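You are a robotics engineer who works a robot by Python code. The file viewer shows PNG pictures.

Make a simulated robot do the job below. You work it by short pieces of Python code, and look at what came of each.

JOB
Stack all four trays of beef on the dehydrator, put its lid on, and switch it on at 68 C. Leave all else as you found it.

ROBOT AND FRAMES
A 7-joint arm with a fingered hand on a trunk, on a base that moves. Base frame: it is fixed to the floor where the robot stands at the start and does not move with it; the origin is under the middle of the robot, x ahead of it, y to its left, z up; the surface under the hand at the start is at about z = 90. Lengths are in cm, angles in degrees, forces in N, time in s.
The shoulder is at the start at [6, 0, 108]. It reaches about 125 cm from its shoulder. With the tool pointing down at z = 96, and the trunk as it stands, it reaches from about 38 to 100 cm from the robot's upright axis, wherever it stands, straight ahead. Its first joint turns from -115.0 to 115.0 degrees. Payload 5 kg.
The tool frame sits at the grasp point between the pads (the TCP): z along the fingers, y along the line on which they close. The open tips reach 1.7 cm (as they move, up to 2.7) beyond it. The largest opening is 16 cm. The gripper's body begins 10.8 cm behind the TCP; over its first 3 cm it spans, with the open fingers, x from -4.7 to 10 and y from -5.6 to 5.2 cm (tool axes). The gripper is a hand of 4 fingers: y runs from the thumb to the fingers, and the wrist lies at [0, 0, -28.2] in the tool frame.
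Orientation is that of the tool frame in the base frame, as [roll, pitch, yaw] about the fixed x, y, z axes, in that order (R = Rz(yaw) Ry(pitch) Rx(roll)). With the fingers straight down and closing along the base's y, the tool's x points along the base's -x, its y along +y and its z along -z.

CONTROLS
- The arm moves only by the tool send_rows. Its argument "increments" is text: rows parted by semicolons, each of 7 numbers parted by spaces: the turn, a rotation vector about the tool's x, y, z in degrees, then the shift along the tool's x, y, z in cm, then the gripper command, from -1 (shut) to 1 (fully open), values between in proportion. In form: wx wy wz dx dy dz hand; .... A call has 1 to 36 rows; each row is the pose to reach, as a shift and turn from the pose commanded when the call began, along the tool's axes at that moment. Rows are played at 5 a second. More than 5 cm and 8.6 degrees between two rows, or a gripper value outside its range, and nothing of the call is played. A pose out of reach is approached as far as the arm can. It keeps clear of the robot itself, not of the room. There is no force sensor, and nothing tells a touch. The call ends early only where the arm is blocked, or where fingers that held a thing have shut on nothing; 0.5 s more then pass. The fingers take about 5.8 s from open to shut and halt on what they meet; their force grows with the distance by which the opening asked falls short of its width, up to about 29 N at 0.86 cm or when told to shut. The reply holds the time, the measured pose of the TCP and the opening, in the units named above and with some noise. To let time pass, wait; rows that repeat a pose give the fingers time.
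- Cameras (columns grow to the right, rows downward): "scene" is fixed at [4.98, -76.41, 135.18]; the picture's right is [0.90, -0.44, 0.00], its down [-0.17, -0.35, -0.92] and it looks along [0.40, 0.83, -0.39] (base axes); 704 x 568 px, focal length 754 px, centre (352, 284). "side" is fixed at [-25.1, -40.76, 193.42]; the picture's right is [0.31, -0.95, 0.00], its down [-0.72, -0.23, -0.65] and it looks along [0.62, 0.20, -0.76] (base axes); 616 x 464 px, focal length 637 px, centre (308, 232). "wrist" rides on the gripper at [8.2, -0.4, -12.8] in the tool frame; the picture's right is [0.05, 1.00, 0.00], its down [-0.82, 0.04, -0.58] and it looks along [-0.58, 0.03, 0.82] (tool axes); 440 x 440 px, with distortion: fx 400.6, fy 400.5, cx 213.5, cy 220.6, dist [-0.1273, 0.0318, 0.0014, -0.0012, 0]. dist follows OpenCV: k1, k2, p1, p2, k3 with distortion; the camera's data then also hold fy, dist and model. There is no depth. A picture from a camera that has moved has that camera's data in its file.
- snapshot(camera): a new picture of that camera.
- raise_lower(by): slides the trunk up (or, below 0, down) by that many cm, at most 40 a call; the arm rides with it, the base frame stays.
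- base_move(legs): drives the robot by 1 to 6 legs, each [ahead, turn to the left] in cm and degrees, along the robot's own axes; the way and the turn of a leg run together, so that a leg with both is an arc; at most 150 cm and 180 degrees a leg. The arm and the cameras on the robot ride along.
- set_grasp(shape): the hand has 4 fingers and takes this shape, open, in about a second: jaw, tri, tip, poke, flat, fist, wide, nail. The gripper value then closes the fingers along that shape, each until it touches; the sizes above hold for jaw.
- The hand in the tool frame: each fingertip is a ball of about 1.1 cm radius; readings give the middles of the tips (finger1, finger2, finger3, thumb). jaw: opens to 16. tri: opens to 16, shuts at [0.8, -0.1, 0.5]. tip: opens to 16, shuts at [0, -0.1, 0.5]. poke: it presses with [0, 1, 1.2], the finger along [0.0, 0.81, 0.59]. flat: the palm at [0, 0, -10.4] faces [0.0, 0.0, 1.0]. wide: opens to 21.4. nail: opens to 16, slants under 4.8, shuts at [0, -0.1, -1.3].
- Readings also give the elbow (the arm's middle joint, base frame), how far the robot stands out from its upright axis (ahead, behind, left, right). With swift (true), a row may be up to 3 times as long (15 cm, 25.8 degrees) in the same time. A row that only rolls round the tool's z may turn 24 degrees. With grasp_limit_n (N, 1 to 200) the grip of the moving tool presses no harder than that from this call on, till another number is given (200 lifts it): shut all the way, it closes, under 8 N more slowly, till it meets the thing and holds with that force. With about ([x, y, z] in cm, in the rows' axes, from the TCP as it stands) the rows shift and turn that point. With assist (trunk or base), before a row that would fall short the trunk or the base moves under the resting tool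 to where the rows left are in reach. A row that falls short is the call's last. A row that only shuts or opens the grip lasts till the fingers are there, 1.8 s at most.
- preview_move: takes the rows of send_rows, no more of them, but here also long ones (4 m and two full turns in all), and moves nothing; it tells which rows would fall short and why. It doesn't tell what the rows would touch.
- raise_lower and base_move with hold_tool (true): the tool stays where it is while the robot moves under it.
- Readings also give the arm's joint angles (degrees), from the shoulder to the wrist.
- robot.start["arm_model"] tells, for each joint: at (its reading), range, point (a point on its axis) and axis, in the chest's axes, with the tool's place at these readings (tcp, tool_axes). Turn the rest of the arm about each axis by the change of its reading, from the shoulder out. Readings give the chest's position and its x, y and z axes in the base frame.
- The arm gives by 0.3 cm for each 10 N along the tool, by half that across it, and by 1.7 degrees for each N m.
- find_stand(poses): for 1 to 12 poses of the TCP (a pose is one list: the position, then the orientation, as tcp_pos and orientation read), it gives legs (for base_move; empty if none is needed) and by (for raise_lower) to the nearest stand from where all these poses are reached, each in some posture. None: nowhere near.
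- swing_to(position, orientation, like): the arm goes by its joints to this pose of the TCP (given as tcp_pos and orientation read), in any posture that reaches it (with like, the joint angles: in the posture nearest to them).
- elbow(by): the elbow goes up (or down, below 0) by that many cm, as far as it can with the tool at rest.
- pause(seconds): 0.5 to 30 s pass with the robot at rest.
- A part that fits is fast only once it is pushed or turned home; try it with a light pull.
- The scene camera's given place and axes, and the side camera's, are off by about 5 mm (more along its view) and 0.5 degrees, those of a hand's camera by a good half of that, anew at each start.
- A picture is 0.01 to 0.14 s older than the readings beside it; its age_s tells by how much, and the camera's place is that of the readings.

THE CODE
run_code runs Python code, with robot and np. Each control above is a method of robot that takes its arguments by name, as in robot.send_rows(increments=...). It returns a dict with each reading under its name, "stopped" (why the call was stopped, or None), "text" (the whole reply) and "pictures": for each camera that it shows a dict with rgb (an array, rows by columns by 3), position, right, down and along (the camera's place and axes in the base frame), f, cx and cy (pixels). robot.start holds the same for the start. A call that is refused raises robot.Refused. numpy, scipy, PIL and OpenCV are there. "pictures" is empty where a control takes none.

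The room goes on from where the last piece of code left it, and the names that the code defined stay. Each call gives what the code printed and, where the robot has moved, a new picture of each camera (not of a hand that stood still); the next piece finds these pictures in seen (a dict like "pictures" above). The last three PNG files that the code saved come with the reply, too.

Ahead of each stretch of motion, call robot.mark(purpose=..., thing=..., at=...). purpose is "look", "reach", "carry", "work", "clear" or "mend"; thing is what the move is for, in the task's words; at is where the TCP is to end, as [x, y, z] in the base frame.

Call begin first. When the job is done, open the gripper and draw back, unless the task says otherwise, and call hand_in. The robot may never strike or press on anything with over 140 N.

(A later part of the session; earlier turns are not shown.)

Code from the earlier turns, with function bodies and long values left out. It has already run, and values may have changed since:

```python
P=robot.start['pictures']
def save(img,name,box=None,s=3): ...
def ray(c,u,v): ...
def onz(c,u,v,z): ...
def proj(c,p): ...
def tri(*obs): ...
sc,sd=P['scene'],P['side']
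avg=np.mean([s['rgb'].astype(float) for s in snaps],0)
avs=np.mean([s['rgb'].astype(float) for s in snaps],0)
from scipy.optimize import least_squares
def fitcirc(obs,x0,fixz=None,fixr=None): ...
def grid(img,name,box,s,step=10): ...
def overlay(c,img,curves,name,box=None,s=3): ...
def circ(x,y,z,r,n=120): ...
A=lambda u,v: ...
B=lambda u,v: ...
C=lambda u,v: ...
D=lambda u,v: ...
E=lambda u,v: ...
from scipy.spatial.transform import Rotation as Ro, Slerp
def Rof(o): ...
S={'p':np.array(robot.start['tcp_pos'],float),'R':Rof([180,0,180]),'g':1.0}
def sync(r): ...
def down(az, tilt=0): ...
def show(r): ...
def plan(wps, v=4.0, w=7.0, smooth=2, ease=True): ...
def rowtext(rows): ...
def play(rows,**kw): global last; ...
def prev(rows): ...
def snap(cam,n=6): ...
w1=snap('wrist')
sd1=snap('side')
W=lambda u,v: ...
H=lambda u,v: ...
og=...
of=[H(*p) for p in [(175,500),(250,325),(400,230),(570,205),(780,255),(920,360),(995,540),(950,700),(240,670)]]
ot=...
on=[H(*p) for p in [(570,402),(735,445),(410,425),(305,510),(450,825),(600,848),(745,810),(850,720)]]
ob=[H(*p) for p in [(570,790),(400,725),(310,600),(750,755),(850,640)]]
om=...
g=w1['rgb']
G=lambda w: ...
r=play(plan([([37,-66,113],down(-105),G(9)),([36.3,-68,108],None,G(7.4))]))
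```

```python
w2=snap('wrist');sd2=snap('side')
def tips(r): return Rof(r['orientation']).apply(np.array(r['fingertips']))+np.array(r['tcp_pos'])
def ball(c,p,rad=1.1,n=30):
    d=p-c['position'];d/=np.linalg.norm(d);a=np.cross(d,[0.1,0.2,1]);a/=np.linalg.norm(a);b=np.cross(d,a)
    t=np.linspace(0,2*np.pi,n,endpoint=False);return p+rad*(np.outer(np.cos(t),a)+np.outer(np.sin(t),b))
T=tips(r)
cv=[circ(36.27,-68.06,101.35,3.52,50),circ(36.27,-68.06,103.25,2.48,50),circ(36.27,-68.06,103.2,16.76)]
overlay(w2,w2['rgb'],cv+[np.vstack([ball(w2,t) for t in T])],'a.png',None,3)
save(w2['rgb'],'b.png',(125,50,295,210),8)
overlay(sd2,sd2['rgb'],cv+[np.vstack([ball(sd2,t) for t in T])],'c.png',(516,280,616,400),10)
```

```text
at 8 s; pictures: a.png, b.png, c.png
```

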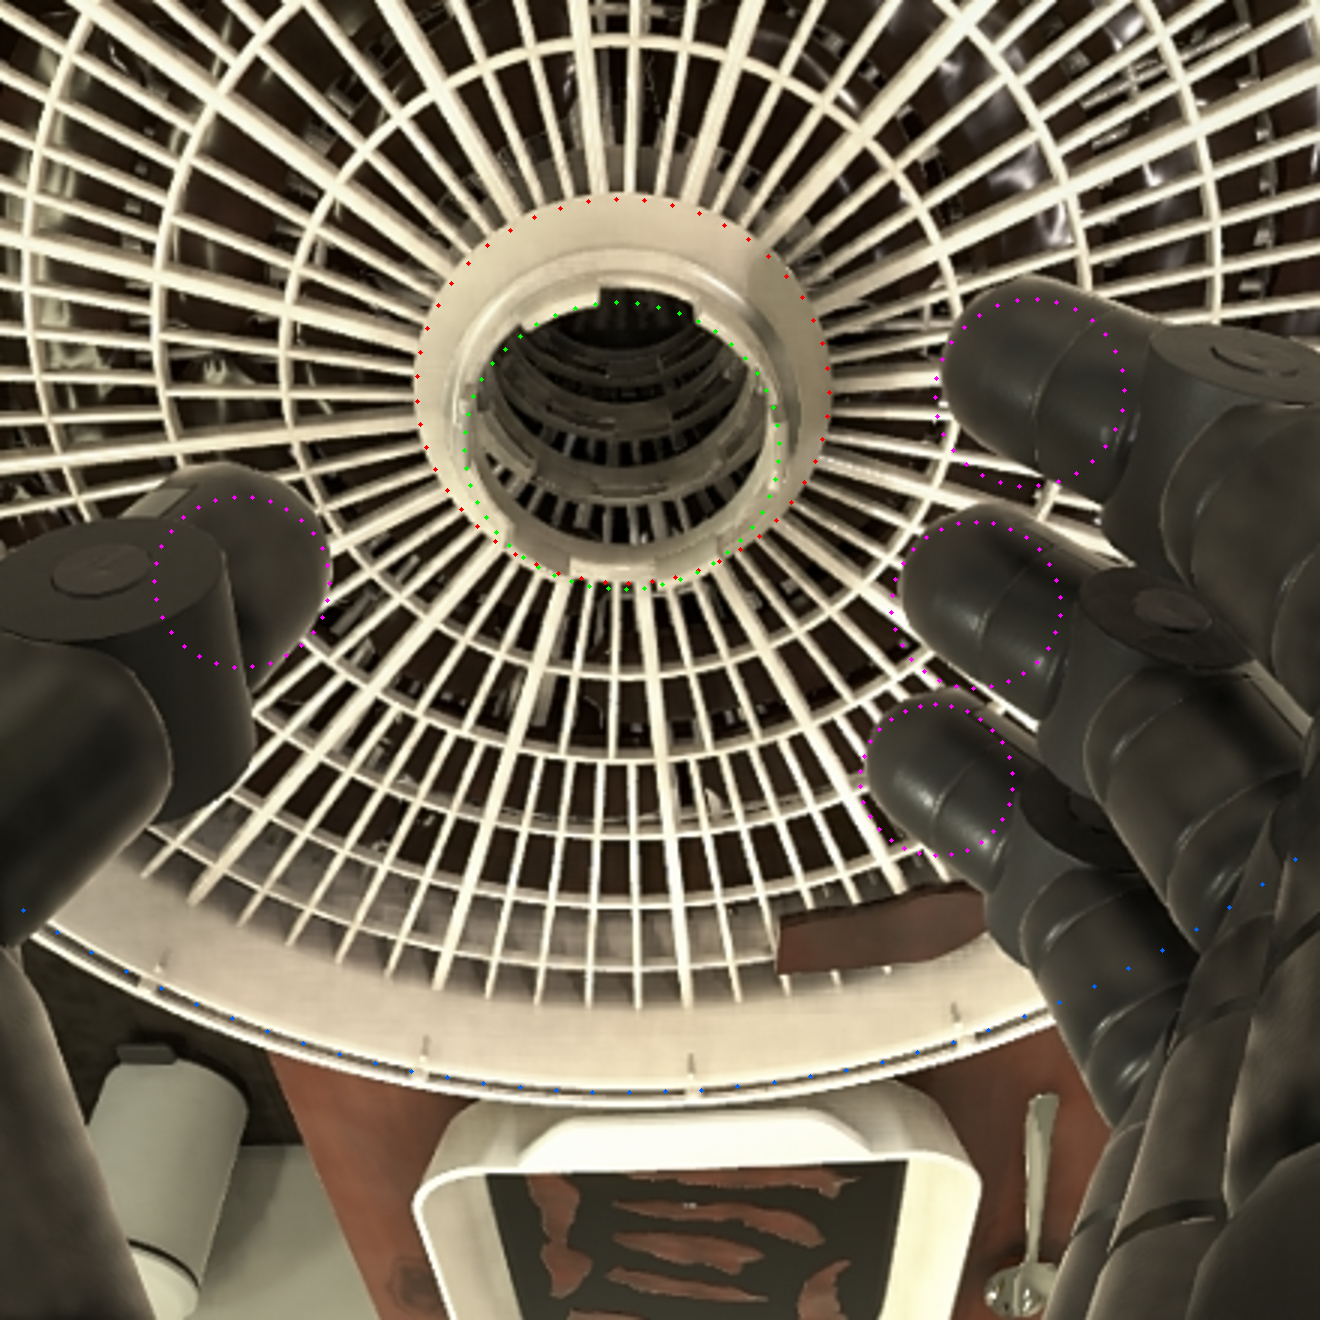

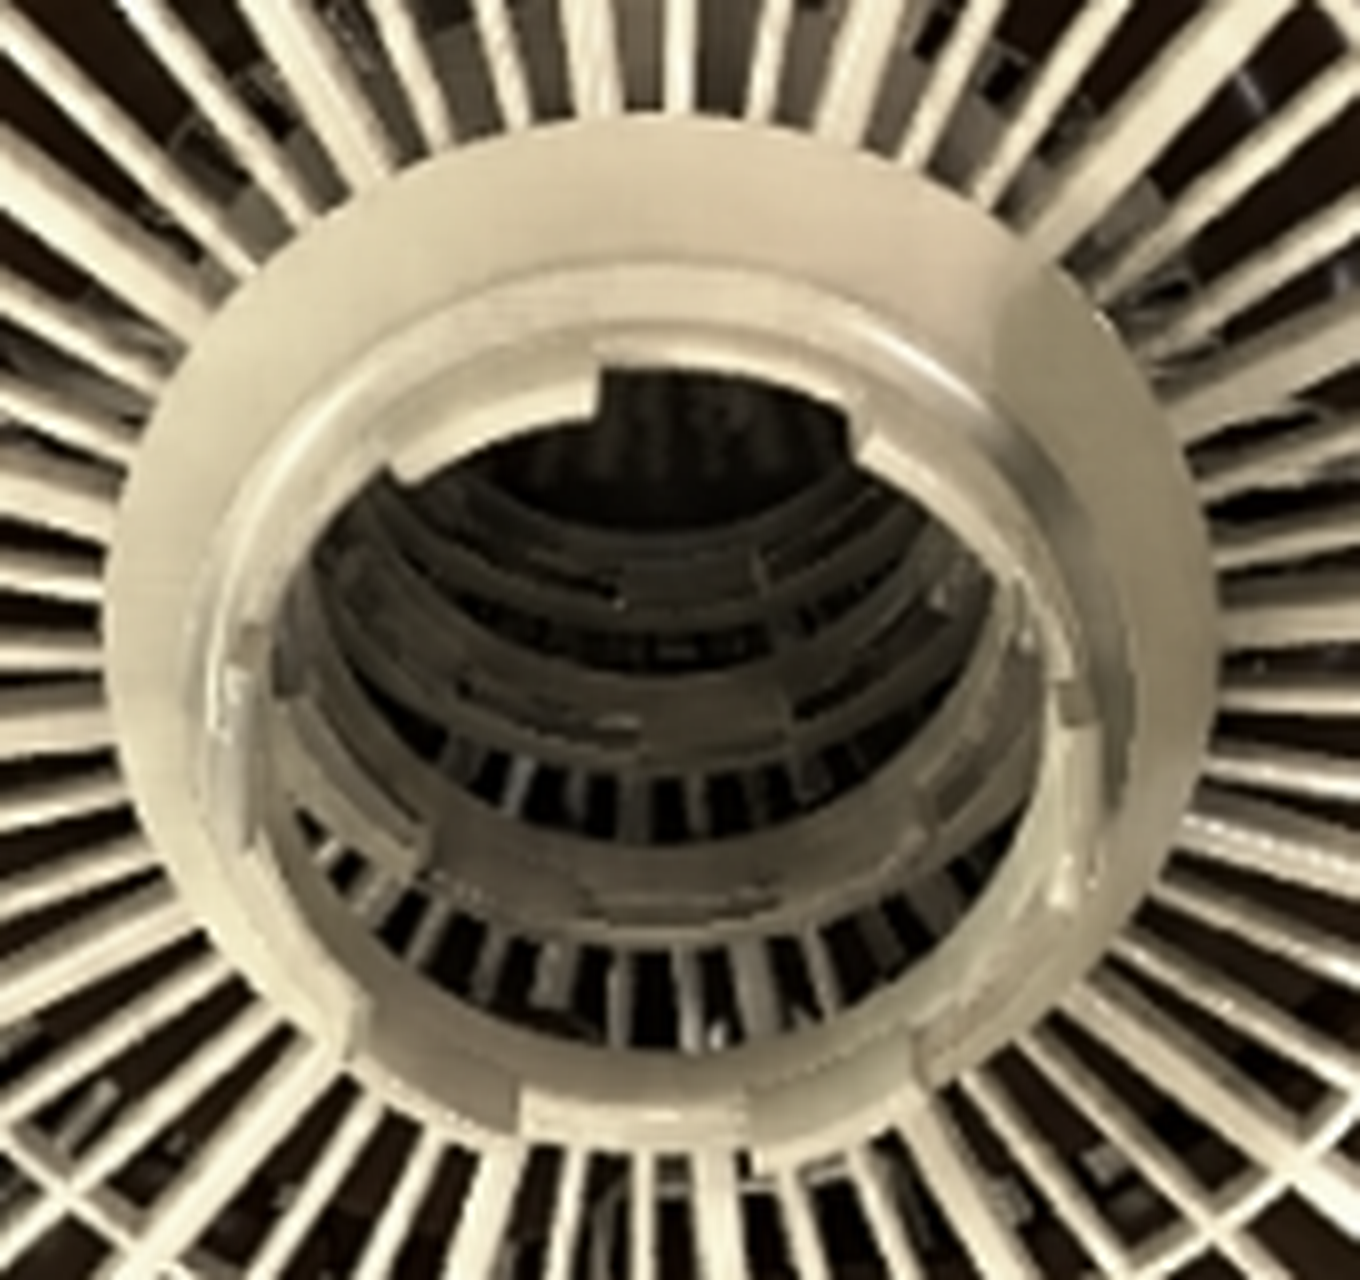

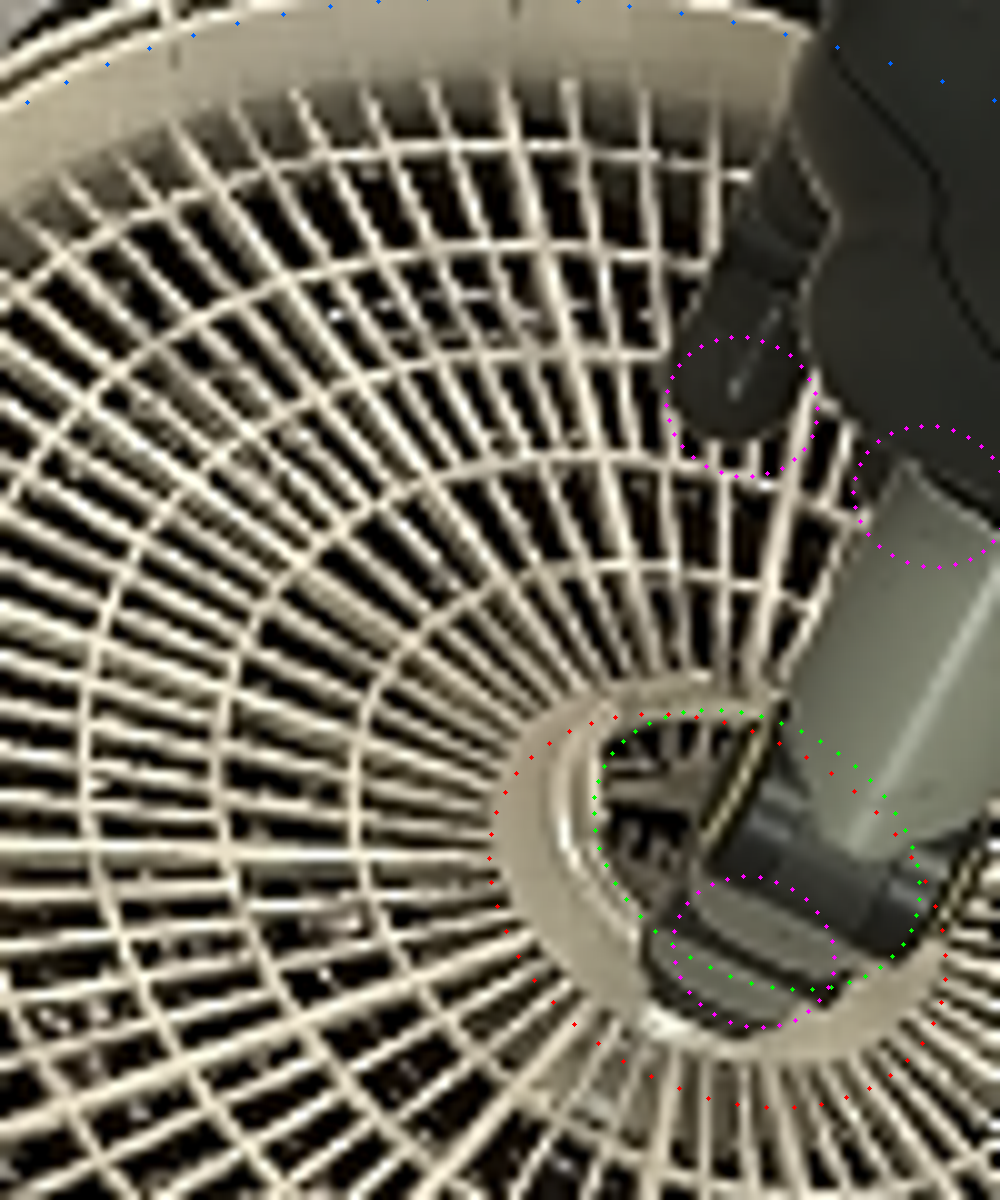

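```python
H2=lambda u,v:(w2,125+u/8-.5,50+v/8-.5)
of2=[H2(*p) for p in [(660,112),(400,172),(200,335),(103,620),(160,865),(900,165),(1100,315),(1218,620),(1160,880)]]
print(fitcirc(of+of2,[36,-68,101,3.5]))
robot.mark(purpose='reach',thing='top tray of beef',at=[36.3,-68.05,103.15])
rows=plan([([36.3,-68.05,103.2],None,None,1.6)],smooth=1)
p,R,g=rows[-1]
rows+=[(p,R,G(3.5)),(p,R,-1)]
r=play(rows);show(r)
```

```text
(array([ 36.3 , -67.92, 101.54,   3.53]), array([ 0.  , -0.01,  0.02,  0.02, -0.  , -0.04, -0.06, -0.  , -0.04,
        0.01, -0.01,  0.  , -0.01,  0.02,  0.  ,  0.01,  0.02,  0.06]))
stopped : None
time_s : 10.0
tcp_pos : [36.22, -68.13, 103.58]
orientation : [179.9, 0.0, 74.9]
grip_width : 4.85
fingertips : [[3.01, 3.01, 0.63], [-0.05, 3.71, 0.59], [-2.99, 2.78, 0.57], [-0.06, -3.9, 0.4]]
joint angles : [33.7, 43.6, -53.8, 82.0, 35.8, 72.2, -75.6]
elbow : [34.32, -23.06, 142.52]
robot x, y, heading : [0.25, 0.42, -0.0]
chest position : [0.01, -0.0, 108.07]
at 10 s; pictures: scene, wrist, side
```

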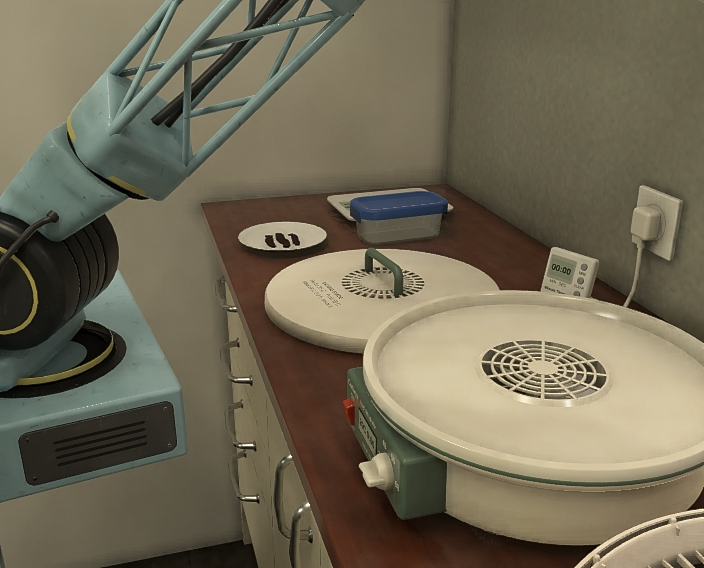

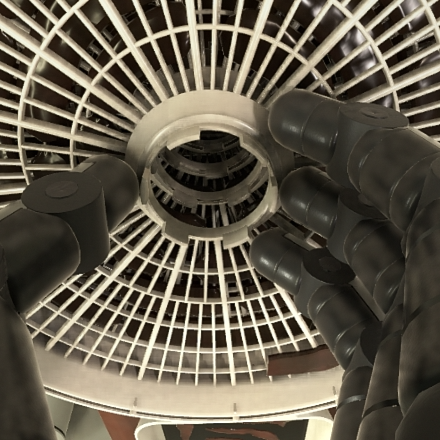

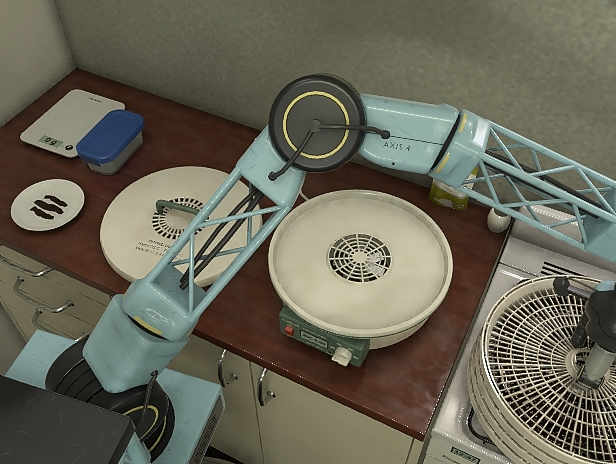

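```python
w3=snap('wrist',3)
robot.mark(purpose='carry',thing='top tray of beef',at=[49,-27,101])
r=play(plan([([36.3,-68.05,104.8],None,None,0.6),([36.3,-68.05,107.5],None,None,1.2)],smooth=1));show(r)
```

```text
STOPPED time_s: 11.5
tcp_pos: [36.4, -67.99, 107.39]
orientation: [179.9, -0.1, 75.0]
grip_width: 3.09
shape: jaw
fingertips: [[2.99, 2.4, 0.72], [0.0, 2.83, 0.61], [-3.05, 2.33, 0.6], [-0.06, -2.88, 0.41]]
joint angles: [33.4, 42.2, -55.1, 79.4, 34.8, 75.9, -74.7]
elbow: [33.48, -22.45, 143.48]
joints allow a turn about the tool's z of: [260.0, -10.0]
trunk travel left (down, up): [-43.4, 55.6]
robot x, y, heading: [0.25, 0.42, -0.0]
stands out: [44.5, 31.0, 35.0, 74.1]
chest position: [-0.07, -0.01, 107.96]
chest axes: [[1.0, 0.0, 0.0001], [0.0, 1.0, 0.0002], [-0.0001, -0.0002, 1.0]]
stopped in row 6: the held thing left the tool; the commanded pose is now the measured one
stopped : stopped in row 6: the held thing left the tool; the commanded pose is now the measured one
time_s : 11.5
tcp_pos : [36.4, -67.99, 107.39]
orientation : [179.9, -0.1, 75.0]
grip_width : 3.09
fingertips : [[2.99, 2.4, 0.72], [0.0, 2.83, 0.61], [-3.05, 2.33, 0.6], [-0.06, -2.88, 0.41]]
joint angles : [33.4, 42.2, -55.1, 79.4, 34.8, 75.9, -74.7]
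elbow : [33.48, -22.45, 143.48]
robot x, y, heading : [0.25, 0.42, -0.0]
chest position : [-0.07, -0.01, 107.96]
at 12 s; pictures: scene, wrist, side
```

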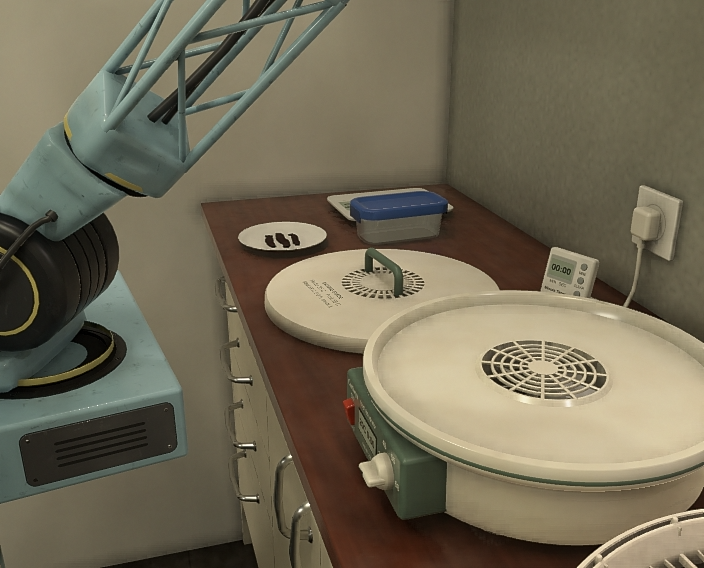

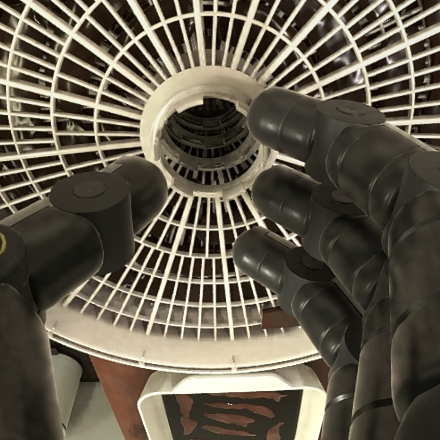

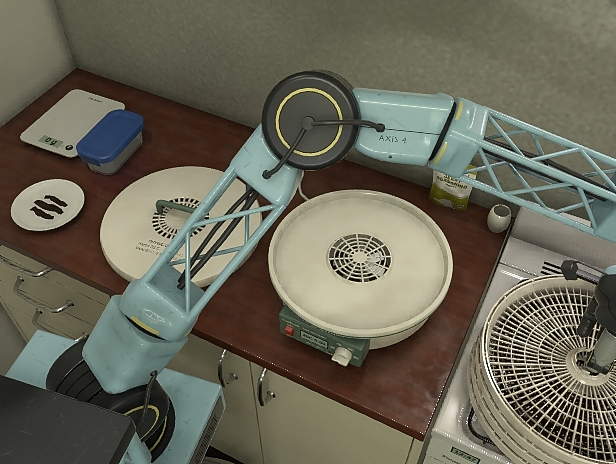

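```python
r4=r;w4=snap('wrist');sd4=snap('side');sc4=snap('scene')
save(np.clip(w3['rgb']/255,0,1)**0.6*255,'a.png',(60,70,380,310),4.5)
w0=P['wrist']
T0=tips(robot.start)
overlay(sc,(avs/255)**0.6*255,[np.vstack([ball(sc,t,rr) for t,rr in zip(T0,[1.1,1.1,1.1,1.3])])],'b.png',(530,160,704,310),8)
save(w0['rgb'],'c.png',(240,100,440,420),4)
```

```text
at 13 s; pictures: a.png, b.png, c.png
```

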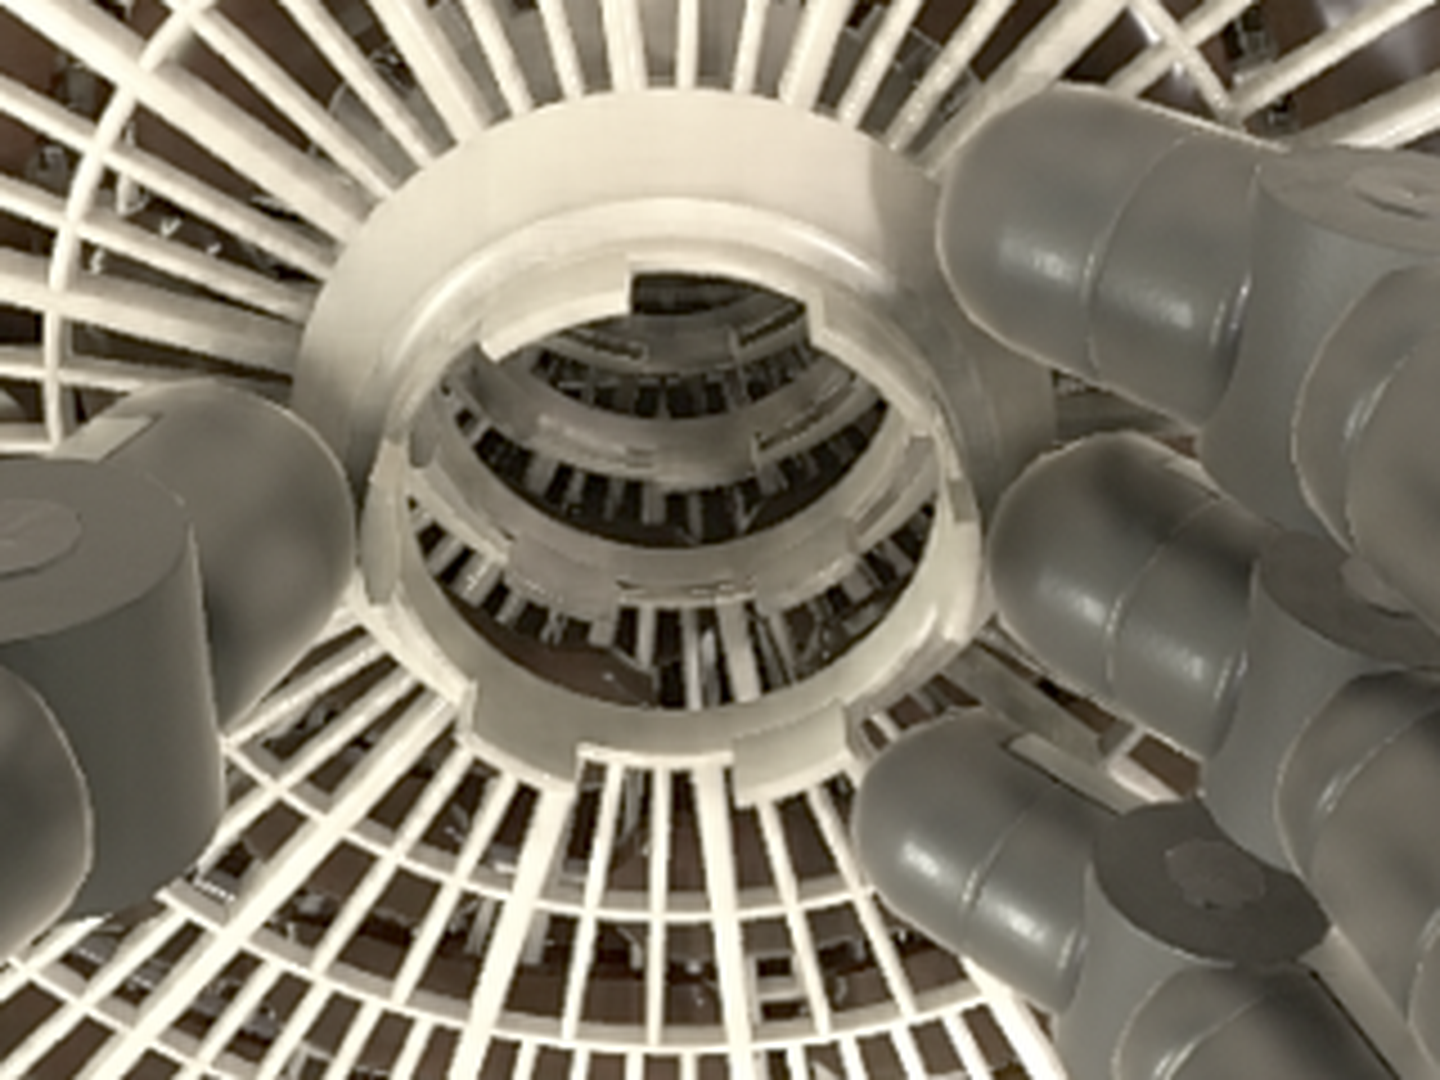

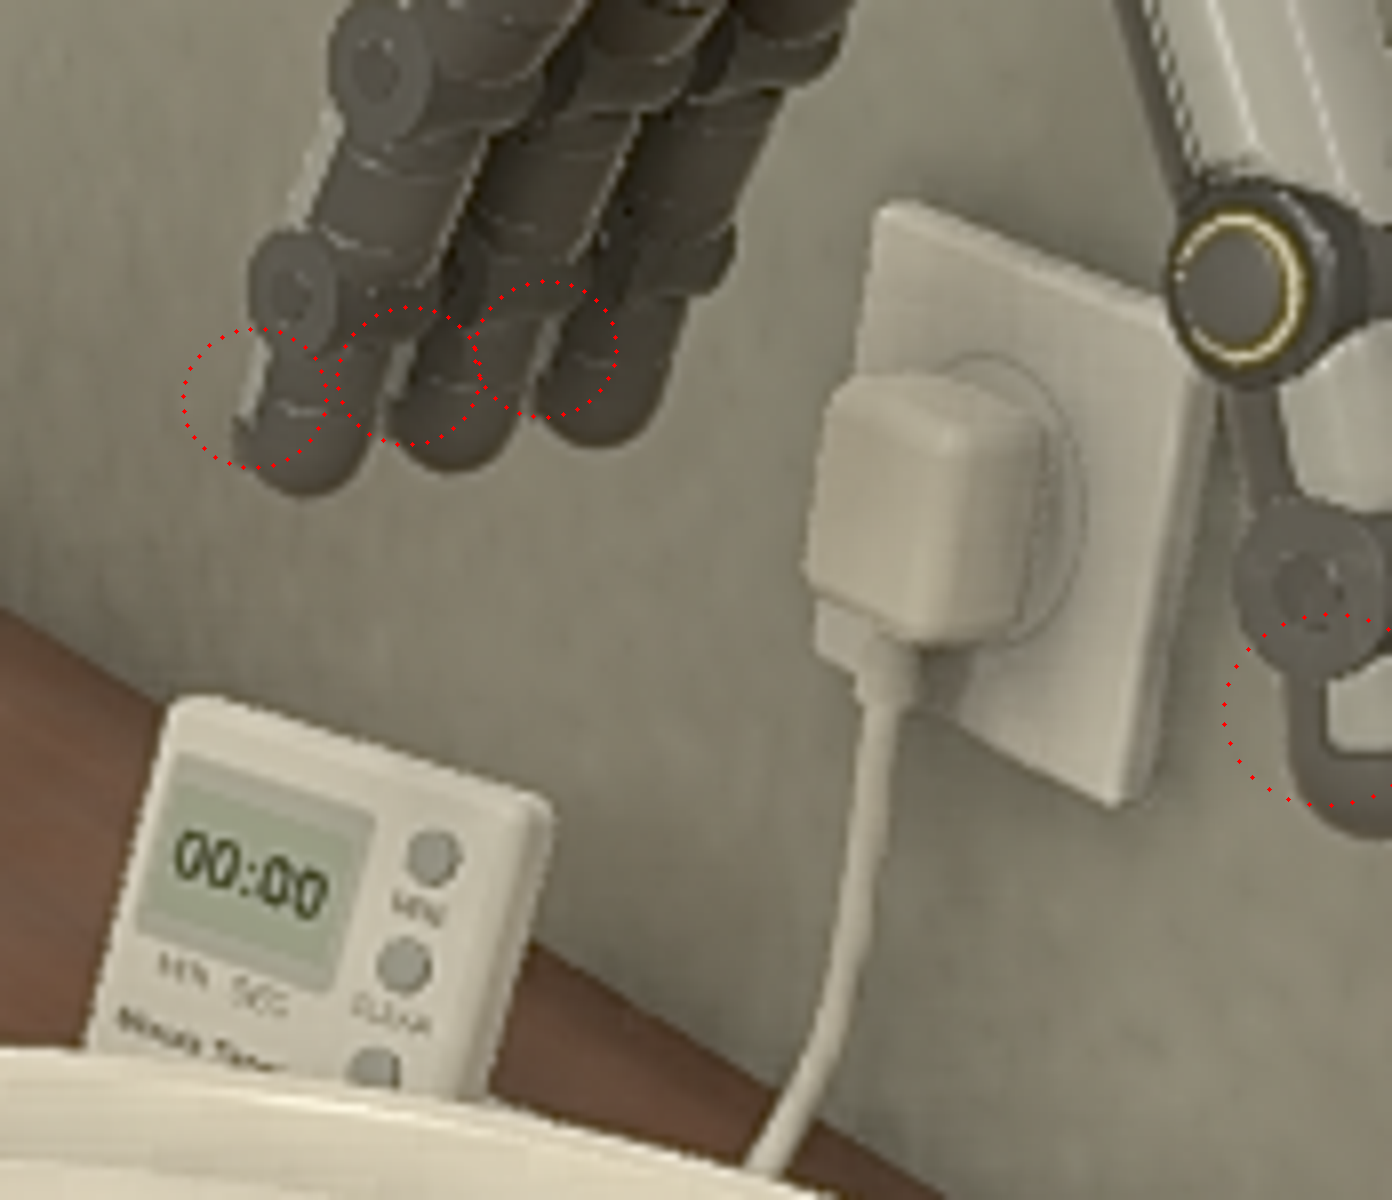

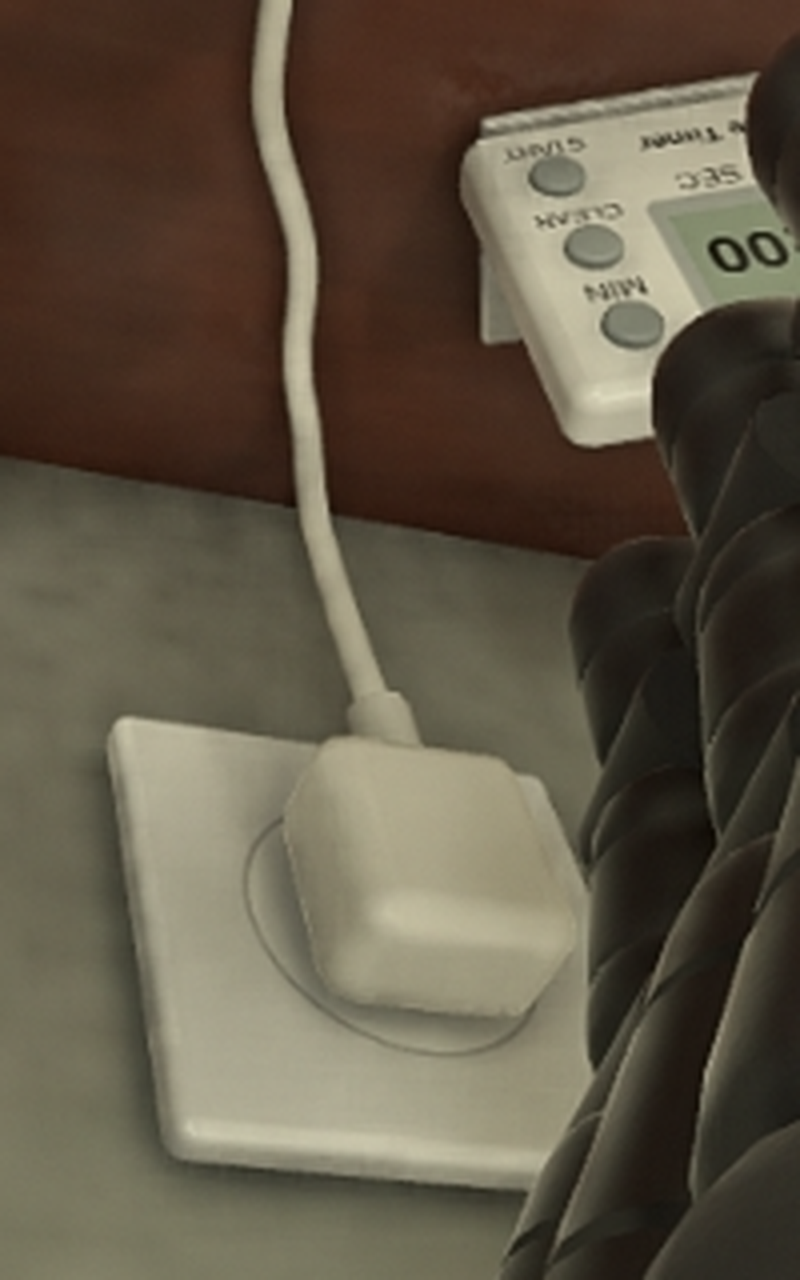

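```python
H3=lambda u,v:(w3,60+u/4.5-.5,70+v/4.5-.5)
W2=lambda u,v:(w2,u/3-.5,v/3-.5)
W0=lambda u,v:(w0,240+u/4-.5,100+v/4-.5)
S0=lambda u,v:(sc,530+u/8-.5,160+v/8-.5)
F=lambda u,v:(sd,470+u/9-.5,265+v/9-.5)
S9=lambda u,v:(sc,560+u/9-.5,490+v/9-.5)
def kind(c): return 0 if 'dist' in c else (1 if abs(c['f']-754.5)<2 else 2)
def corr(c,X=None):
    X=CAL if X is None else X
    x=X[6*kind(c):6*kind(c)+6];M=np.array([c['right'],c['down'],c['along']]).T
    d=dict(c);d['position']=np.array(c['position'])+M@x[:3];M2=M@Ro.from_rotvec(x[3:],degrees=True).as_matrix()
    d['right'],d['down'],d['along']=M2.T;return d
# nominal camera in tool frame
R0=Rof(robot.start['orientation']);Mct=R0.inv().as_matrix()@np.array([w0['right'],w0['down'],w0['along']]).T;pct=R0.inv().apply(w0['position']-np.array(robot.start['tcp_pos']))
print(pct,Mct)
def toolof(c):
    Rm=np.array([c['right'],c['down'],c['along']]).T@np.linalg.inv(Mct);return c['position']-Rm@pct,Rm
def wt(c,t):
    p,Rm=toolof(c);return p+Rm@np.array(t)
ft2=[[3,4.59,.58],[0,4.58,.58],[-3,4.59,.58],[0,-5.0,.38]];ft3=[[3.0,3.01,.6],[0,3.71,.6],[-3,2.78,.6],[0,-3.9,.4]]
sil=[]
for f_,c_,ft,LL in [(H3,w3,ft3,[[(938,225),(965,135),(1060,85),(985,325)],[(988,550),(1020,470),(1120,433),(1030,640)],[(857,820),(890,745),(970,710),(895,895)],[(355,530),(320,435),(220,385),(310,645)]]),(W2,w2,ft2,[[(943,365),(965,305),(1025,278),(985,440)],[(903,580),(925,530),(985,503),(940,645)],[(867,760),(890,712),(940,689),(895,815)],[(330,565),(305,495),(230,463),(295,635)]])]:
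    for i,L in enumerate(LL):
        for p in L: sil.append((f_(*p),wt(c_,ft[i]),int(i==3)))
for p,i in [((748,120),0),((652,390),1),((740,303),1),((570,620),2),((650,538),2)]: sil.append((W0(*p),wt(w0,[[3,8.97,.7],[0,8.97,.7],[-3,8.97,.7]][i]),0))
for p,i in [((302,497),0),((365,450),0),((453,472),1),((517,425),1),((598,449),2),((660,402),2),((1380,837),3),((1287,745),3)]: sil.append((S0(*p),T0[i],int(i==3)))
sil+=[((sd,516+72.5-.5,280+44.2-.5),wt(w2,ft2[0]),0),((sd,516+66.8-.5,280+38-.5),wt(w2,ft2[0]),0)]
pts=[[W0(632,324),S0(432,858),D(703.5,369)],[W0(594,246),S0(403,966),D(703.5,387)],[W0(557,177),S0(373,1072),D(704,405)],
[W0(122,724),S0(1110,800)],
[S9(328,605),F(147,826),W(283,122)],[S9(1015,262),F(155,528),W(557,78)],[F(314,291),W(832,157)],[F(565,149),W(1020,320)],[F(878,106),W(1101,502)],[E(403,490),W(85,250)],
[A(632,492),B(815,388)]]
circs=[of+of2+[H3(*p) for p in [(690,88),(480,133),(360,225),(297,350),(860,130),(1055,400)]]+[E(*p) for p in [(995,200),(1030,320),(1150,400),(1260,413),(1370,350),(1395,280)]],
og+[W2(*p) for p in [(150,985),(425,1073),(693,1090),(962,1037)]]+[S9(*p) for p in [(328,605),(1015,265),(650,395),(1250,220),(220,680)]]+[F(*p) for p in [(147,826),(155,528),(314,291),(565,149),(878,106),(1220,172)]]+[E(*p) for p in [(403,490),(685,800),(1065,1022)]],
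[A(*p) for p in [(620,135),(380,178),(160,370),(1135,520)]]+[B(*p) for p in [(700,137),(400,172),(152,390),(1100,198),(1400,345)]]]
c0=[[36.3,-68,101.5,3.5],[36.3,-68,103.3,16.7],[49.6,-27,98.4,16]]
def BA():
    p0=[tri(*o)[0] for o in pts]
    x0=np.r_[np.zeros(18),1.1,1.3,np.ravel(p0),np.ravel(c0)]
    def res(x):
        X=x[:18];r=list(X/np.r_[[.22]*3,[.22]*3,[.4,.4,.8],[.4]*3,[.4,.4,.8],[.4]*3]);r+=[(x[18]-1.1)/.05,(x[19]-1.3)/.05]
        cache={}
        def cc(c):
            if id(c) not in cache: cache[id(c)]=corr(c,X)
            return cache[id(c)]
        for (c,u,v),p,k in sil:
            o,d=ray(cc(c),u,v);r.append((np.linalg.norm(np.cross(p-o,d))-x[18+k])/(.06 if kind(c)==0 else .12))
        for i,ob in enumerate(pts):
            for c,u,v in ob: r+=list((proj(cc(c),x[20+3*i:23+3*i])-[u,v])/(1.2 if kind(c)==0 else .6))
        k=20+3*len(pts)
        for i,ob in enumerate(circs):
            q=x[k+4*i:k+4*i+4]
            for c,u,v in ob:
                p=onz(cc(c),u,v,q[2]);r.append((np.hypot(*(p[:2]-q[:2]))-q[3])/.12)
        r+=list((x[k:k+2]-x[k+4:k+6])/.02)
        return np.array(r)
    s=least_squares(res,x0,diff_step=None,x_scale=1.0,jac='3-point');k=20+3*len(pts)
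    sig=np.sqrt(np.diag(np.linalg.inv(s.jac.T@s.jac)))
    print(s.x[:20],'rms',np.sqrt((s.fun**2).mean()));print(s.x[20:k].reshape(-1,3));print(s.x[k:].reshape(-1,4),sig[k:].reshape(-1,4))
    return s
s=BA();CAL=s.x[:18]
```

```text
[  8.04  -0.28 -12.77] [[ 0.05 -0.81 -0.58]
 [ 1.    0.04  0.03]
 [-0.   -0.58  0.81]]
[ 0.08  0.04  0.17 -0.04 -0.17  0.22 -0.52  0.51 -0.19  0.57 -0.18 -0.18
 -0.05  0.19 -0.32 -0.05 -0.03  0.1   1.    1.23] rms 0.6146066233831633
[[ 76.84  -1.26  96.09]
 [ 76.36  -1.37  94.17]
 [ 75.89  -1.51  92.28]
 [ 83.76  -9.55  98.93]
 [ 31.81 -51.95 103.62]
 [ 38.32 -51.42 103.59]
 [ 44.36 -53.41 103.66]
 [ 49.24 -57.67 103.64]
 [ 52.35 -63.46 103.47]
 [ 26.03 -54.79 103.53]
 [ 48.49 -27.1   99.71]]
[[ 36.3  -67.85 101.72   3.47]
 [ 36.31 -67.84 103.53  16.53]
 [ 48.58 -26.98  99.14  15.85]] [[0.05 0.07 0.12 0.03]
 [0.05 0.07 0.11 0.06]
 [0.15 0.11 0.13 0.09]]
at 13 s; pictures: none, as the robot has not moved
```

```python
def pose(n=6):
    rs=[robot.snapshot(camera='wrist') for i in range(n)]
    if 'tcp_pos' in rs[0]: return np.mean([x['tcp_pos'] for x in rs],0)
    return np.mean([toolof(x['pictures']['wrist'])[0] for x in rs],0)
print(pose(), S['p'])
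overlay(corr(w4),w4['rgb'],[circ(36.3,-67.85,101.72,3.47,50),circ(36.3,-67.85,103.53,16.53)],'a.png',(40,20,380,400),3.5)
robot.mark(purpose='mend',thing='top tray of beef',at=[36.4,-67.9,103.75])
Rg=down(-105)
rows=[(S['p'],S['R'],G(6.8))]
rows+=[(p,R,G(6.8)) for p,R,g in plan([([36.35,-67.9,103.8],Rg,None,1.2)],smooth=1)]
r=play(rows);show(r);print(pose())
```

```text
[ 36.39 -68.04 107.33] [ 36.4  -67.99 107.39]
stopped : None
time_s : 15.3
tcp_pos : [36.28, -68.05, 103.72]
orientation : [180.0, -0.1, 75.0]
grip_width : 6.58
fingertips : [[2.99, 4.39, 0.66], [-0.03, 4.47, 0.6], [-3.04, 4.44, 0.62], [0.0, -4.58, 0.5]]
joint angles : [33.7, 43.4, -53.6, 81.8, 35.6, 72.5, -75.5]
elbow : [34.08, -22.9, 142.33]
robot x, y, heading : [0.25, 0.42, -0.0]
chest position : [-0.06, 0.0, 107.96]
[ 36.33 -67.96 103.68]
at 15 s; pictures: scene, wrist, side, a.png
```

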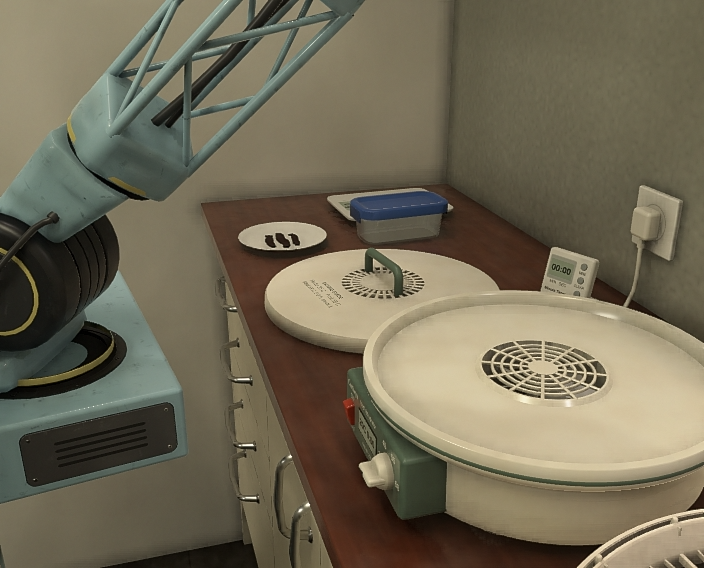

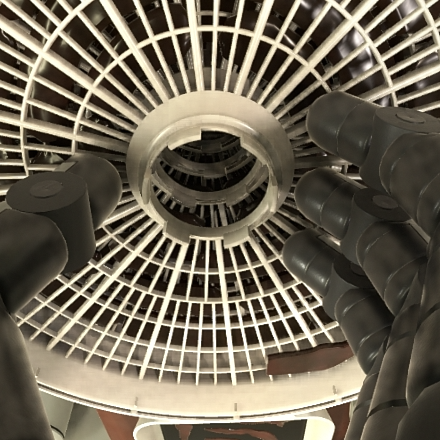

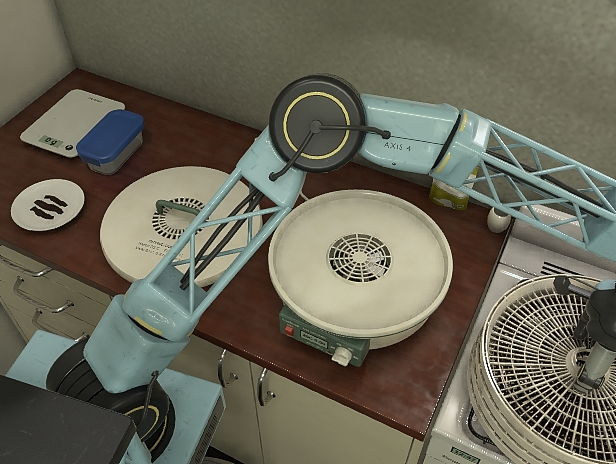

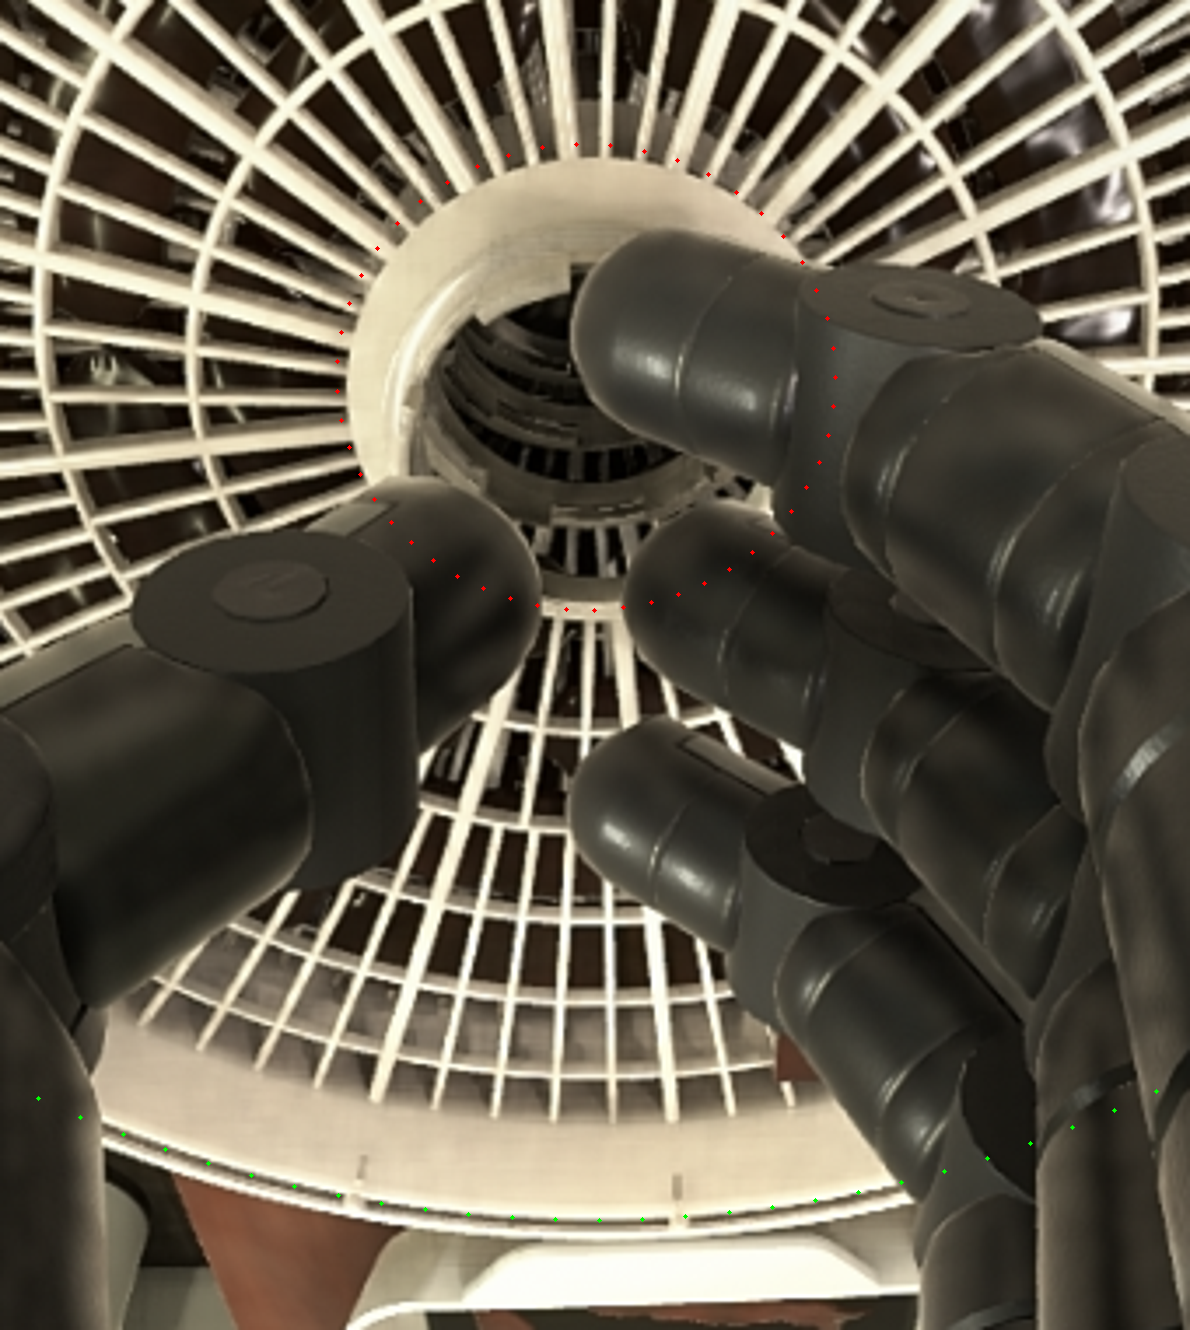

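```python
r=play([(S['p'],S['R'],-1)]);show(r);print(pose())
x=robot.snapshot(camera='wrist');print(x['text'])
```

```text
stopped : None
time_s : 18.3
tcp_pos : [36.42, -68.02, 103.92]
orientation : [179.9, 0.0, 75.0]
grip_width : 4.1
fingertips : [[2.91, 2.48, 0.63], [0.0, 3.62, 0.65], [-3.04, 1.36, 0.62], [0.06, -4.02, 0.4]]
joint angles : [33.6, 43.3, -53.7, 81.9, 35.5, 72.4, -75.5]
elbow : [34.1, -22.69, 142.62]
robot x, y, heading : [0.25, 0.42, -0.0]
chest position : [-0.06, -0.01, 107.96]
[ 36.36 -67.85 103.86]
taken
at 18 s; pictures: scene, wrist, side
```

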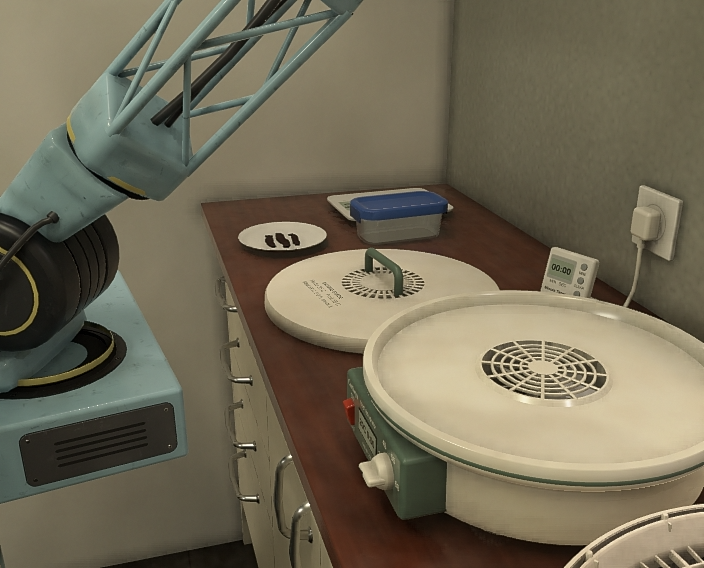

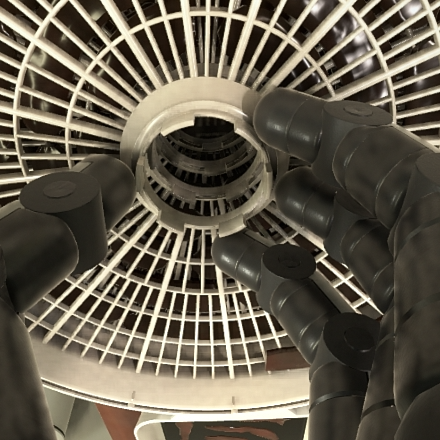

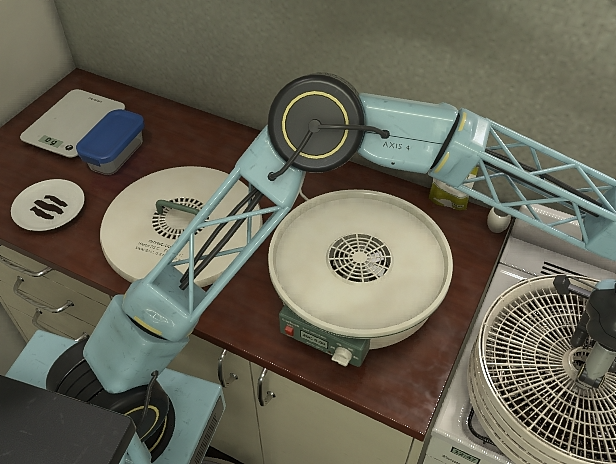

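```python
robot.mark(purpose='carry',thing='top tray of beef',at=[48.6,-27,104])
r=play(plan([([36.35,-67.9,105.2],None,None,0.5),([36.35,-67.9,107.5],None,None,1.0)],smooth=1));show(r);print(pose())
```

```text
STOPPED time_s: 19.8
tcp_pos: [36.54, -68.08, 106.7]
orientation: [179.9, 0.0, 75.0]
grip_width: 2.5
shape: jaw
fingertips: [[2.98, 1.73, 0.59], [0.0, 3.01, 0.53], [-2.99, 0.72, 0.6], [0.01, -3.02, 0.38]]
joint angles: [33.2, 42.4, -55.2, 80.1, 35.1, 75.3, -75.0]
elbow: [33.82, -22.46, 143.23]
joints allow a turn about the tool's z of: [260.0, 0.0]
trunk travel left (down, up): [-43.5, 55.5]
robot x, y, heading: [0.25, 0.42, -0.0]
stands out: [44.2, 31.0, 35.0, 73.7]
chest position: [-0.04, -0.01, 108.01]
chest axes: [[1.0, 0.0, -0.0002], [0.0, 1.0, 0.0001], [0.0002, -0.0001, 1.0]]
stopped in row 6: the held thing left the tool; the commanded pose is now the measured one
stopped : stopped in row 6: the held thing left the tool; the commanded pose is now the measured one
time_s : 19.8
tcp_pos : [36.54, -68.08, 106.7]
orientation : [179.9, 0.0, 75.0]
grip_width : 2.5
fingertips : [[2.98, 1.73, 0.59], [0.0, 3.01, 0.53], [-2.99, 0.72, 0.6], [0.01, -3.02, 0.38]]
joint angles : [33.2, 42.4, -55.2, 80.1, 35.1, 75.3, -75.0]
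elbow : [33.82, -22.46, 143.23]
robot x, y, heading : [0.25, 0.42, -0.0]
chest position : [-0.04, -0.01, 108.01]
[ 36.3  -67.93 106.68]
at 21 s; pictures: scene, wrist, side
```

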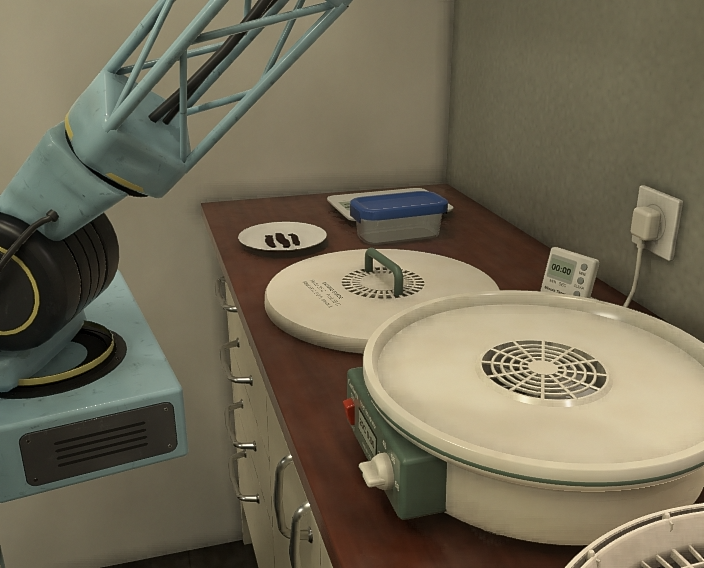

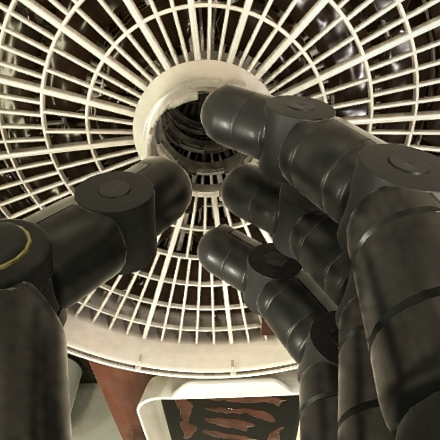

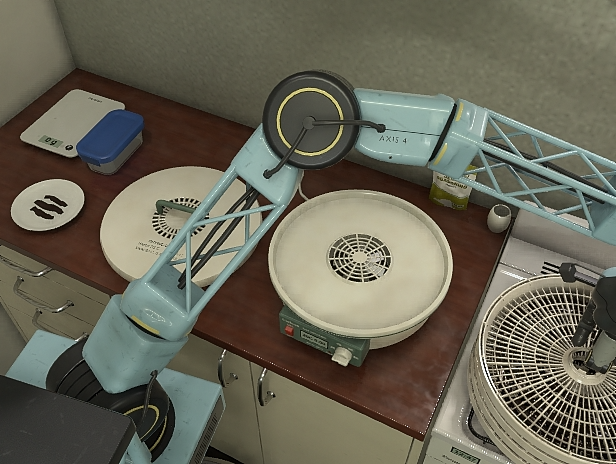

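```python
from scipy.ndimage import map_coordinates, gaussian_filter
from scipy.optimize import minimize
def samp(c,g,pts):
    uv=proj(c,pts);return map_coordinates(g,[uv[:,1],uv[:,0]],order=1,cval=np.nan)
def prof(c,g,x,y,z,rs,n=240):
    a=np.linspace(0,2*np.pi,n,endpoint=False)
    pts=np.stack([x+np.outer(rs,np.cos(a)),y+np.outer(rs,np.sin(a)),np.full((len(rs),n),z)],-1).reshape(-1,3)
    return np.nanmean(samp(c,g,pts).reshape(len(rs),n),1)
def findhub(c0,x,y,z,rng=1.2,rmax=13):
    c=corr(c0);g=np.asarray(c0['rgb'],float).mean(2);rs=np.arange(4.5,rmax,0.05)
    def sc_(p):
        pr=prof(c,g,p[0],p[1],z,rs,120);return -np.nanvar(pr-gaussian_filter(np.nan_to_num(pr,nan=np.nanmean(pr)),8))
    best=min([(sc_((x+a,y+b)),x+a,y+b) for a in np.arange(-rng,rng+.01,.15) for b in np.arange(-rng,rng+.01,.15)])
    s=minimize(sc_,best[1:],method='Nelder-Mead',options={'initial_simplex':np.array(best[1:])+np.array([[0,0],[.1,0],[0,.1]]),'xatol':.005})
    pr=prof(c,g,*s.x,z,rs);pr=pr-gaussian_filter(pr,8)
    from scipy.signal import find_peaks
    pk=find_peaks(pr,height=np.nanmax(pr)*.4,distance=20)[0]
    return s.x,round(-s.fun),rs[pk]
w5=snap('wrist');sd5=snap('side')
for c in [w1,w2,w4,w5,sd1,sd5]: print(findhub(c,36.3,-67.7,101.75))
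save(np.hstack([sd2['rgb'][280:464,450:616],sd5['rgb'][280:464,450:616]]),'a.png',None,4.5)
save(avg,'b.png',(270,50,400,170),9)
```

```text
(array([ 36.3 , -67.73]), 588, array([ 5.6 ,  7.7 ,  9.8 , 11.95]))
(array([ 36.34, -67.92]), 400, array([ 5.65,  7.75,  9.85, 12.  ]))
(array([ 36.41, -68.02]), 194, array([ 5.65,  7.75,  9.9 , 12.  ]))
(array([ 36.26, -67.5 ]), 202, array([ 5.65,  7.75,  9.85, 11.95]))
(array([ 36.17, -67.88]), 560, array([ 5.65,  7.75,  9.85, 12.  ]))
(array([ 36.26, -67.44]), 365, array([ 5.65,  7.75,  9.9 , 12.05]))
at 21 s; pictures: a.png, b.png
```

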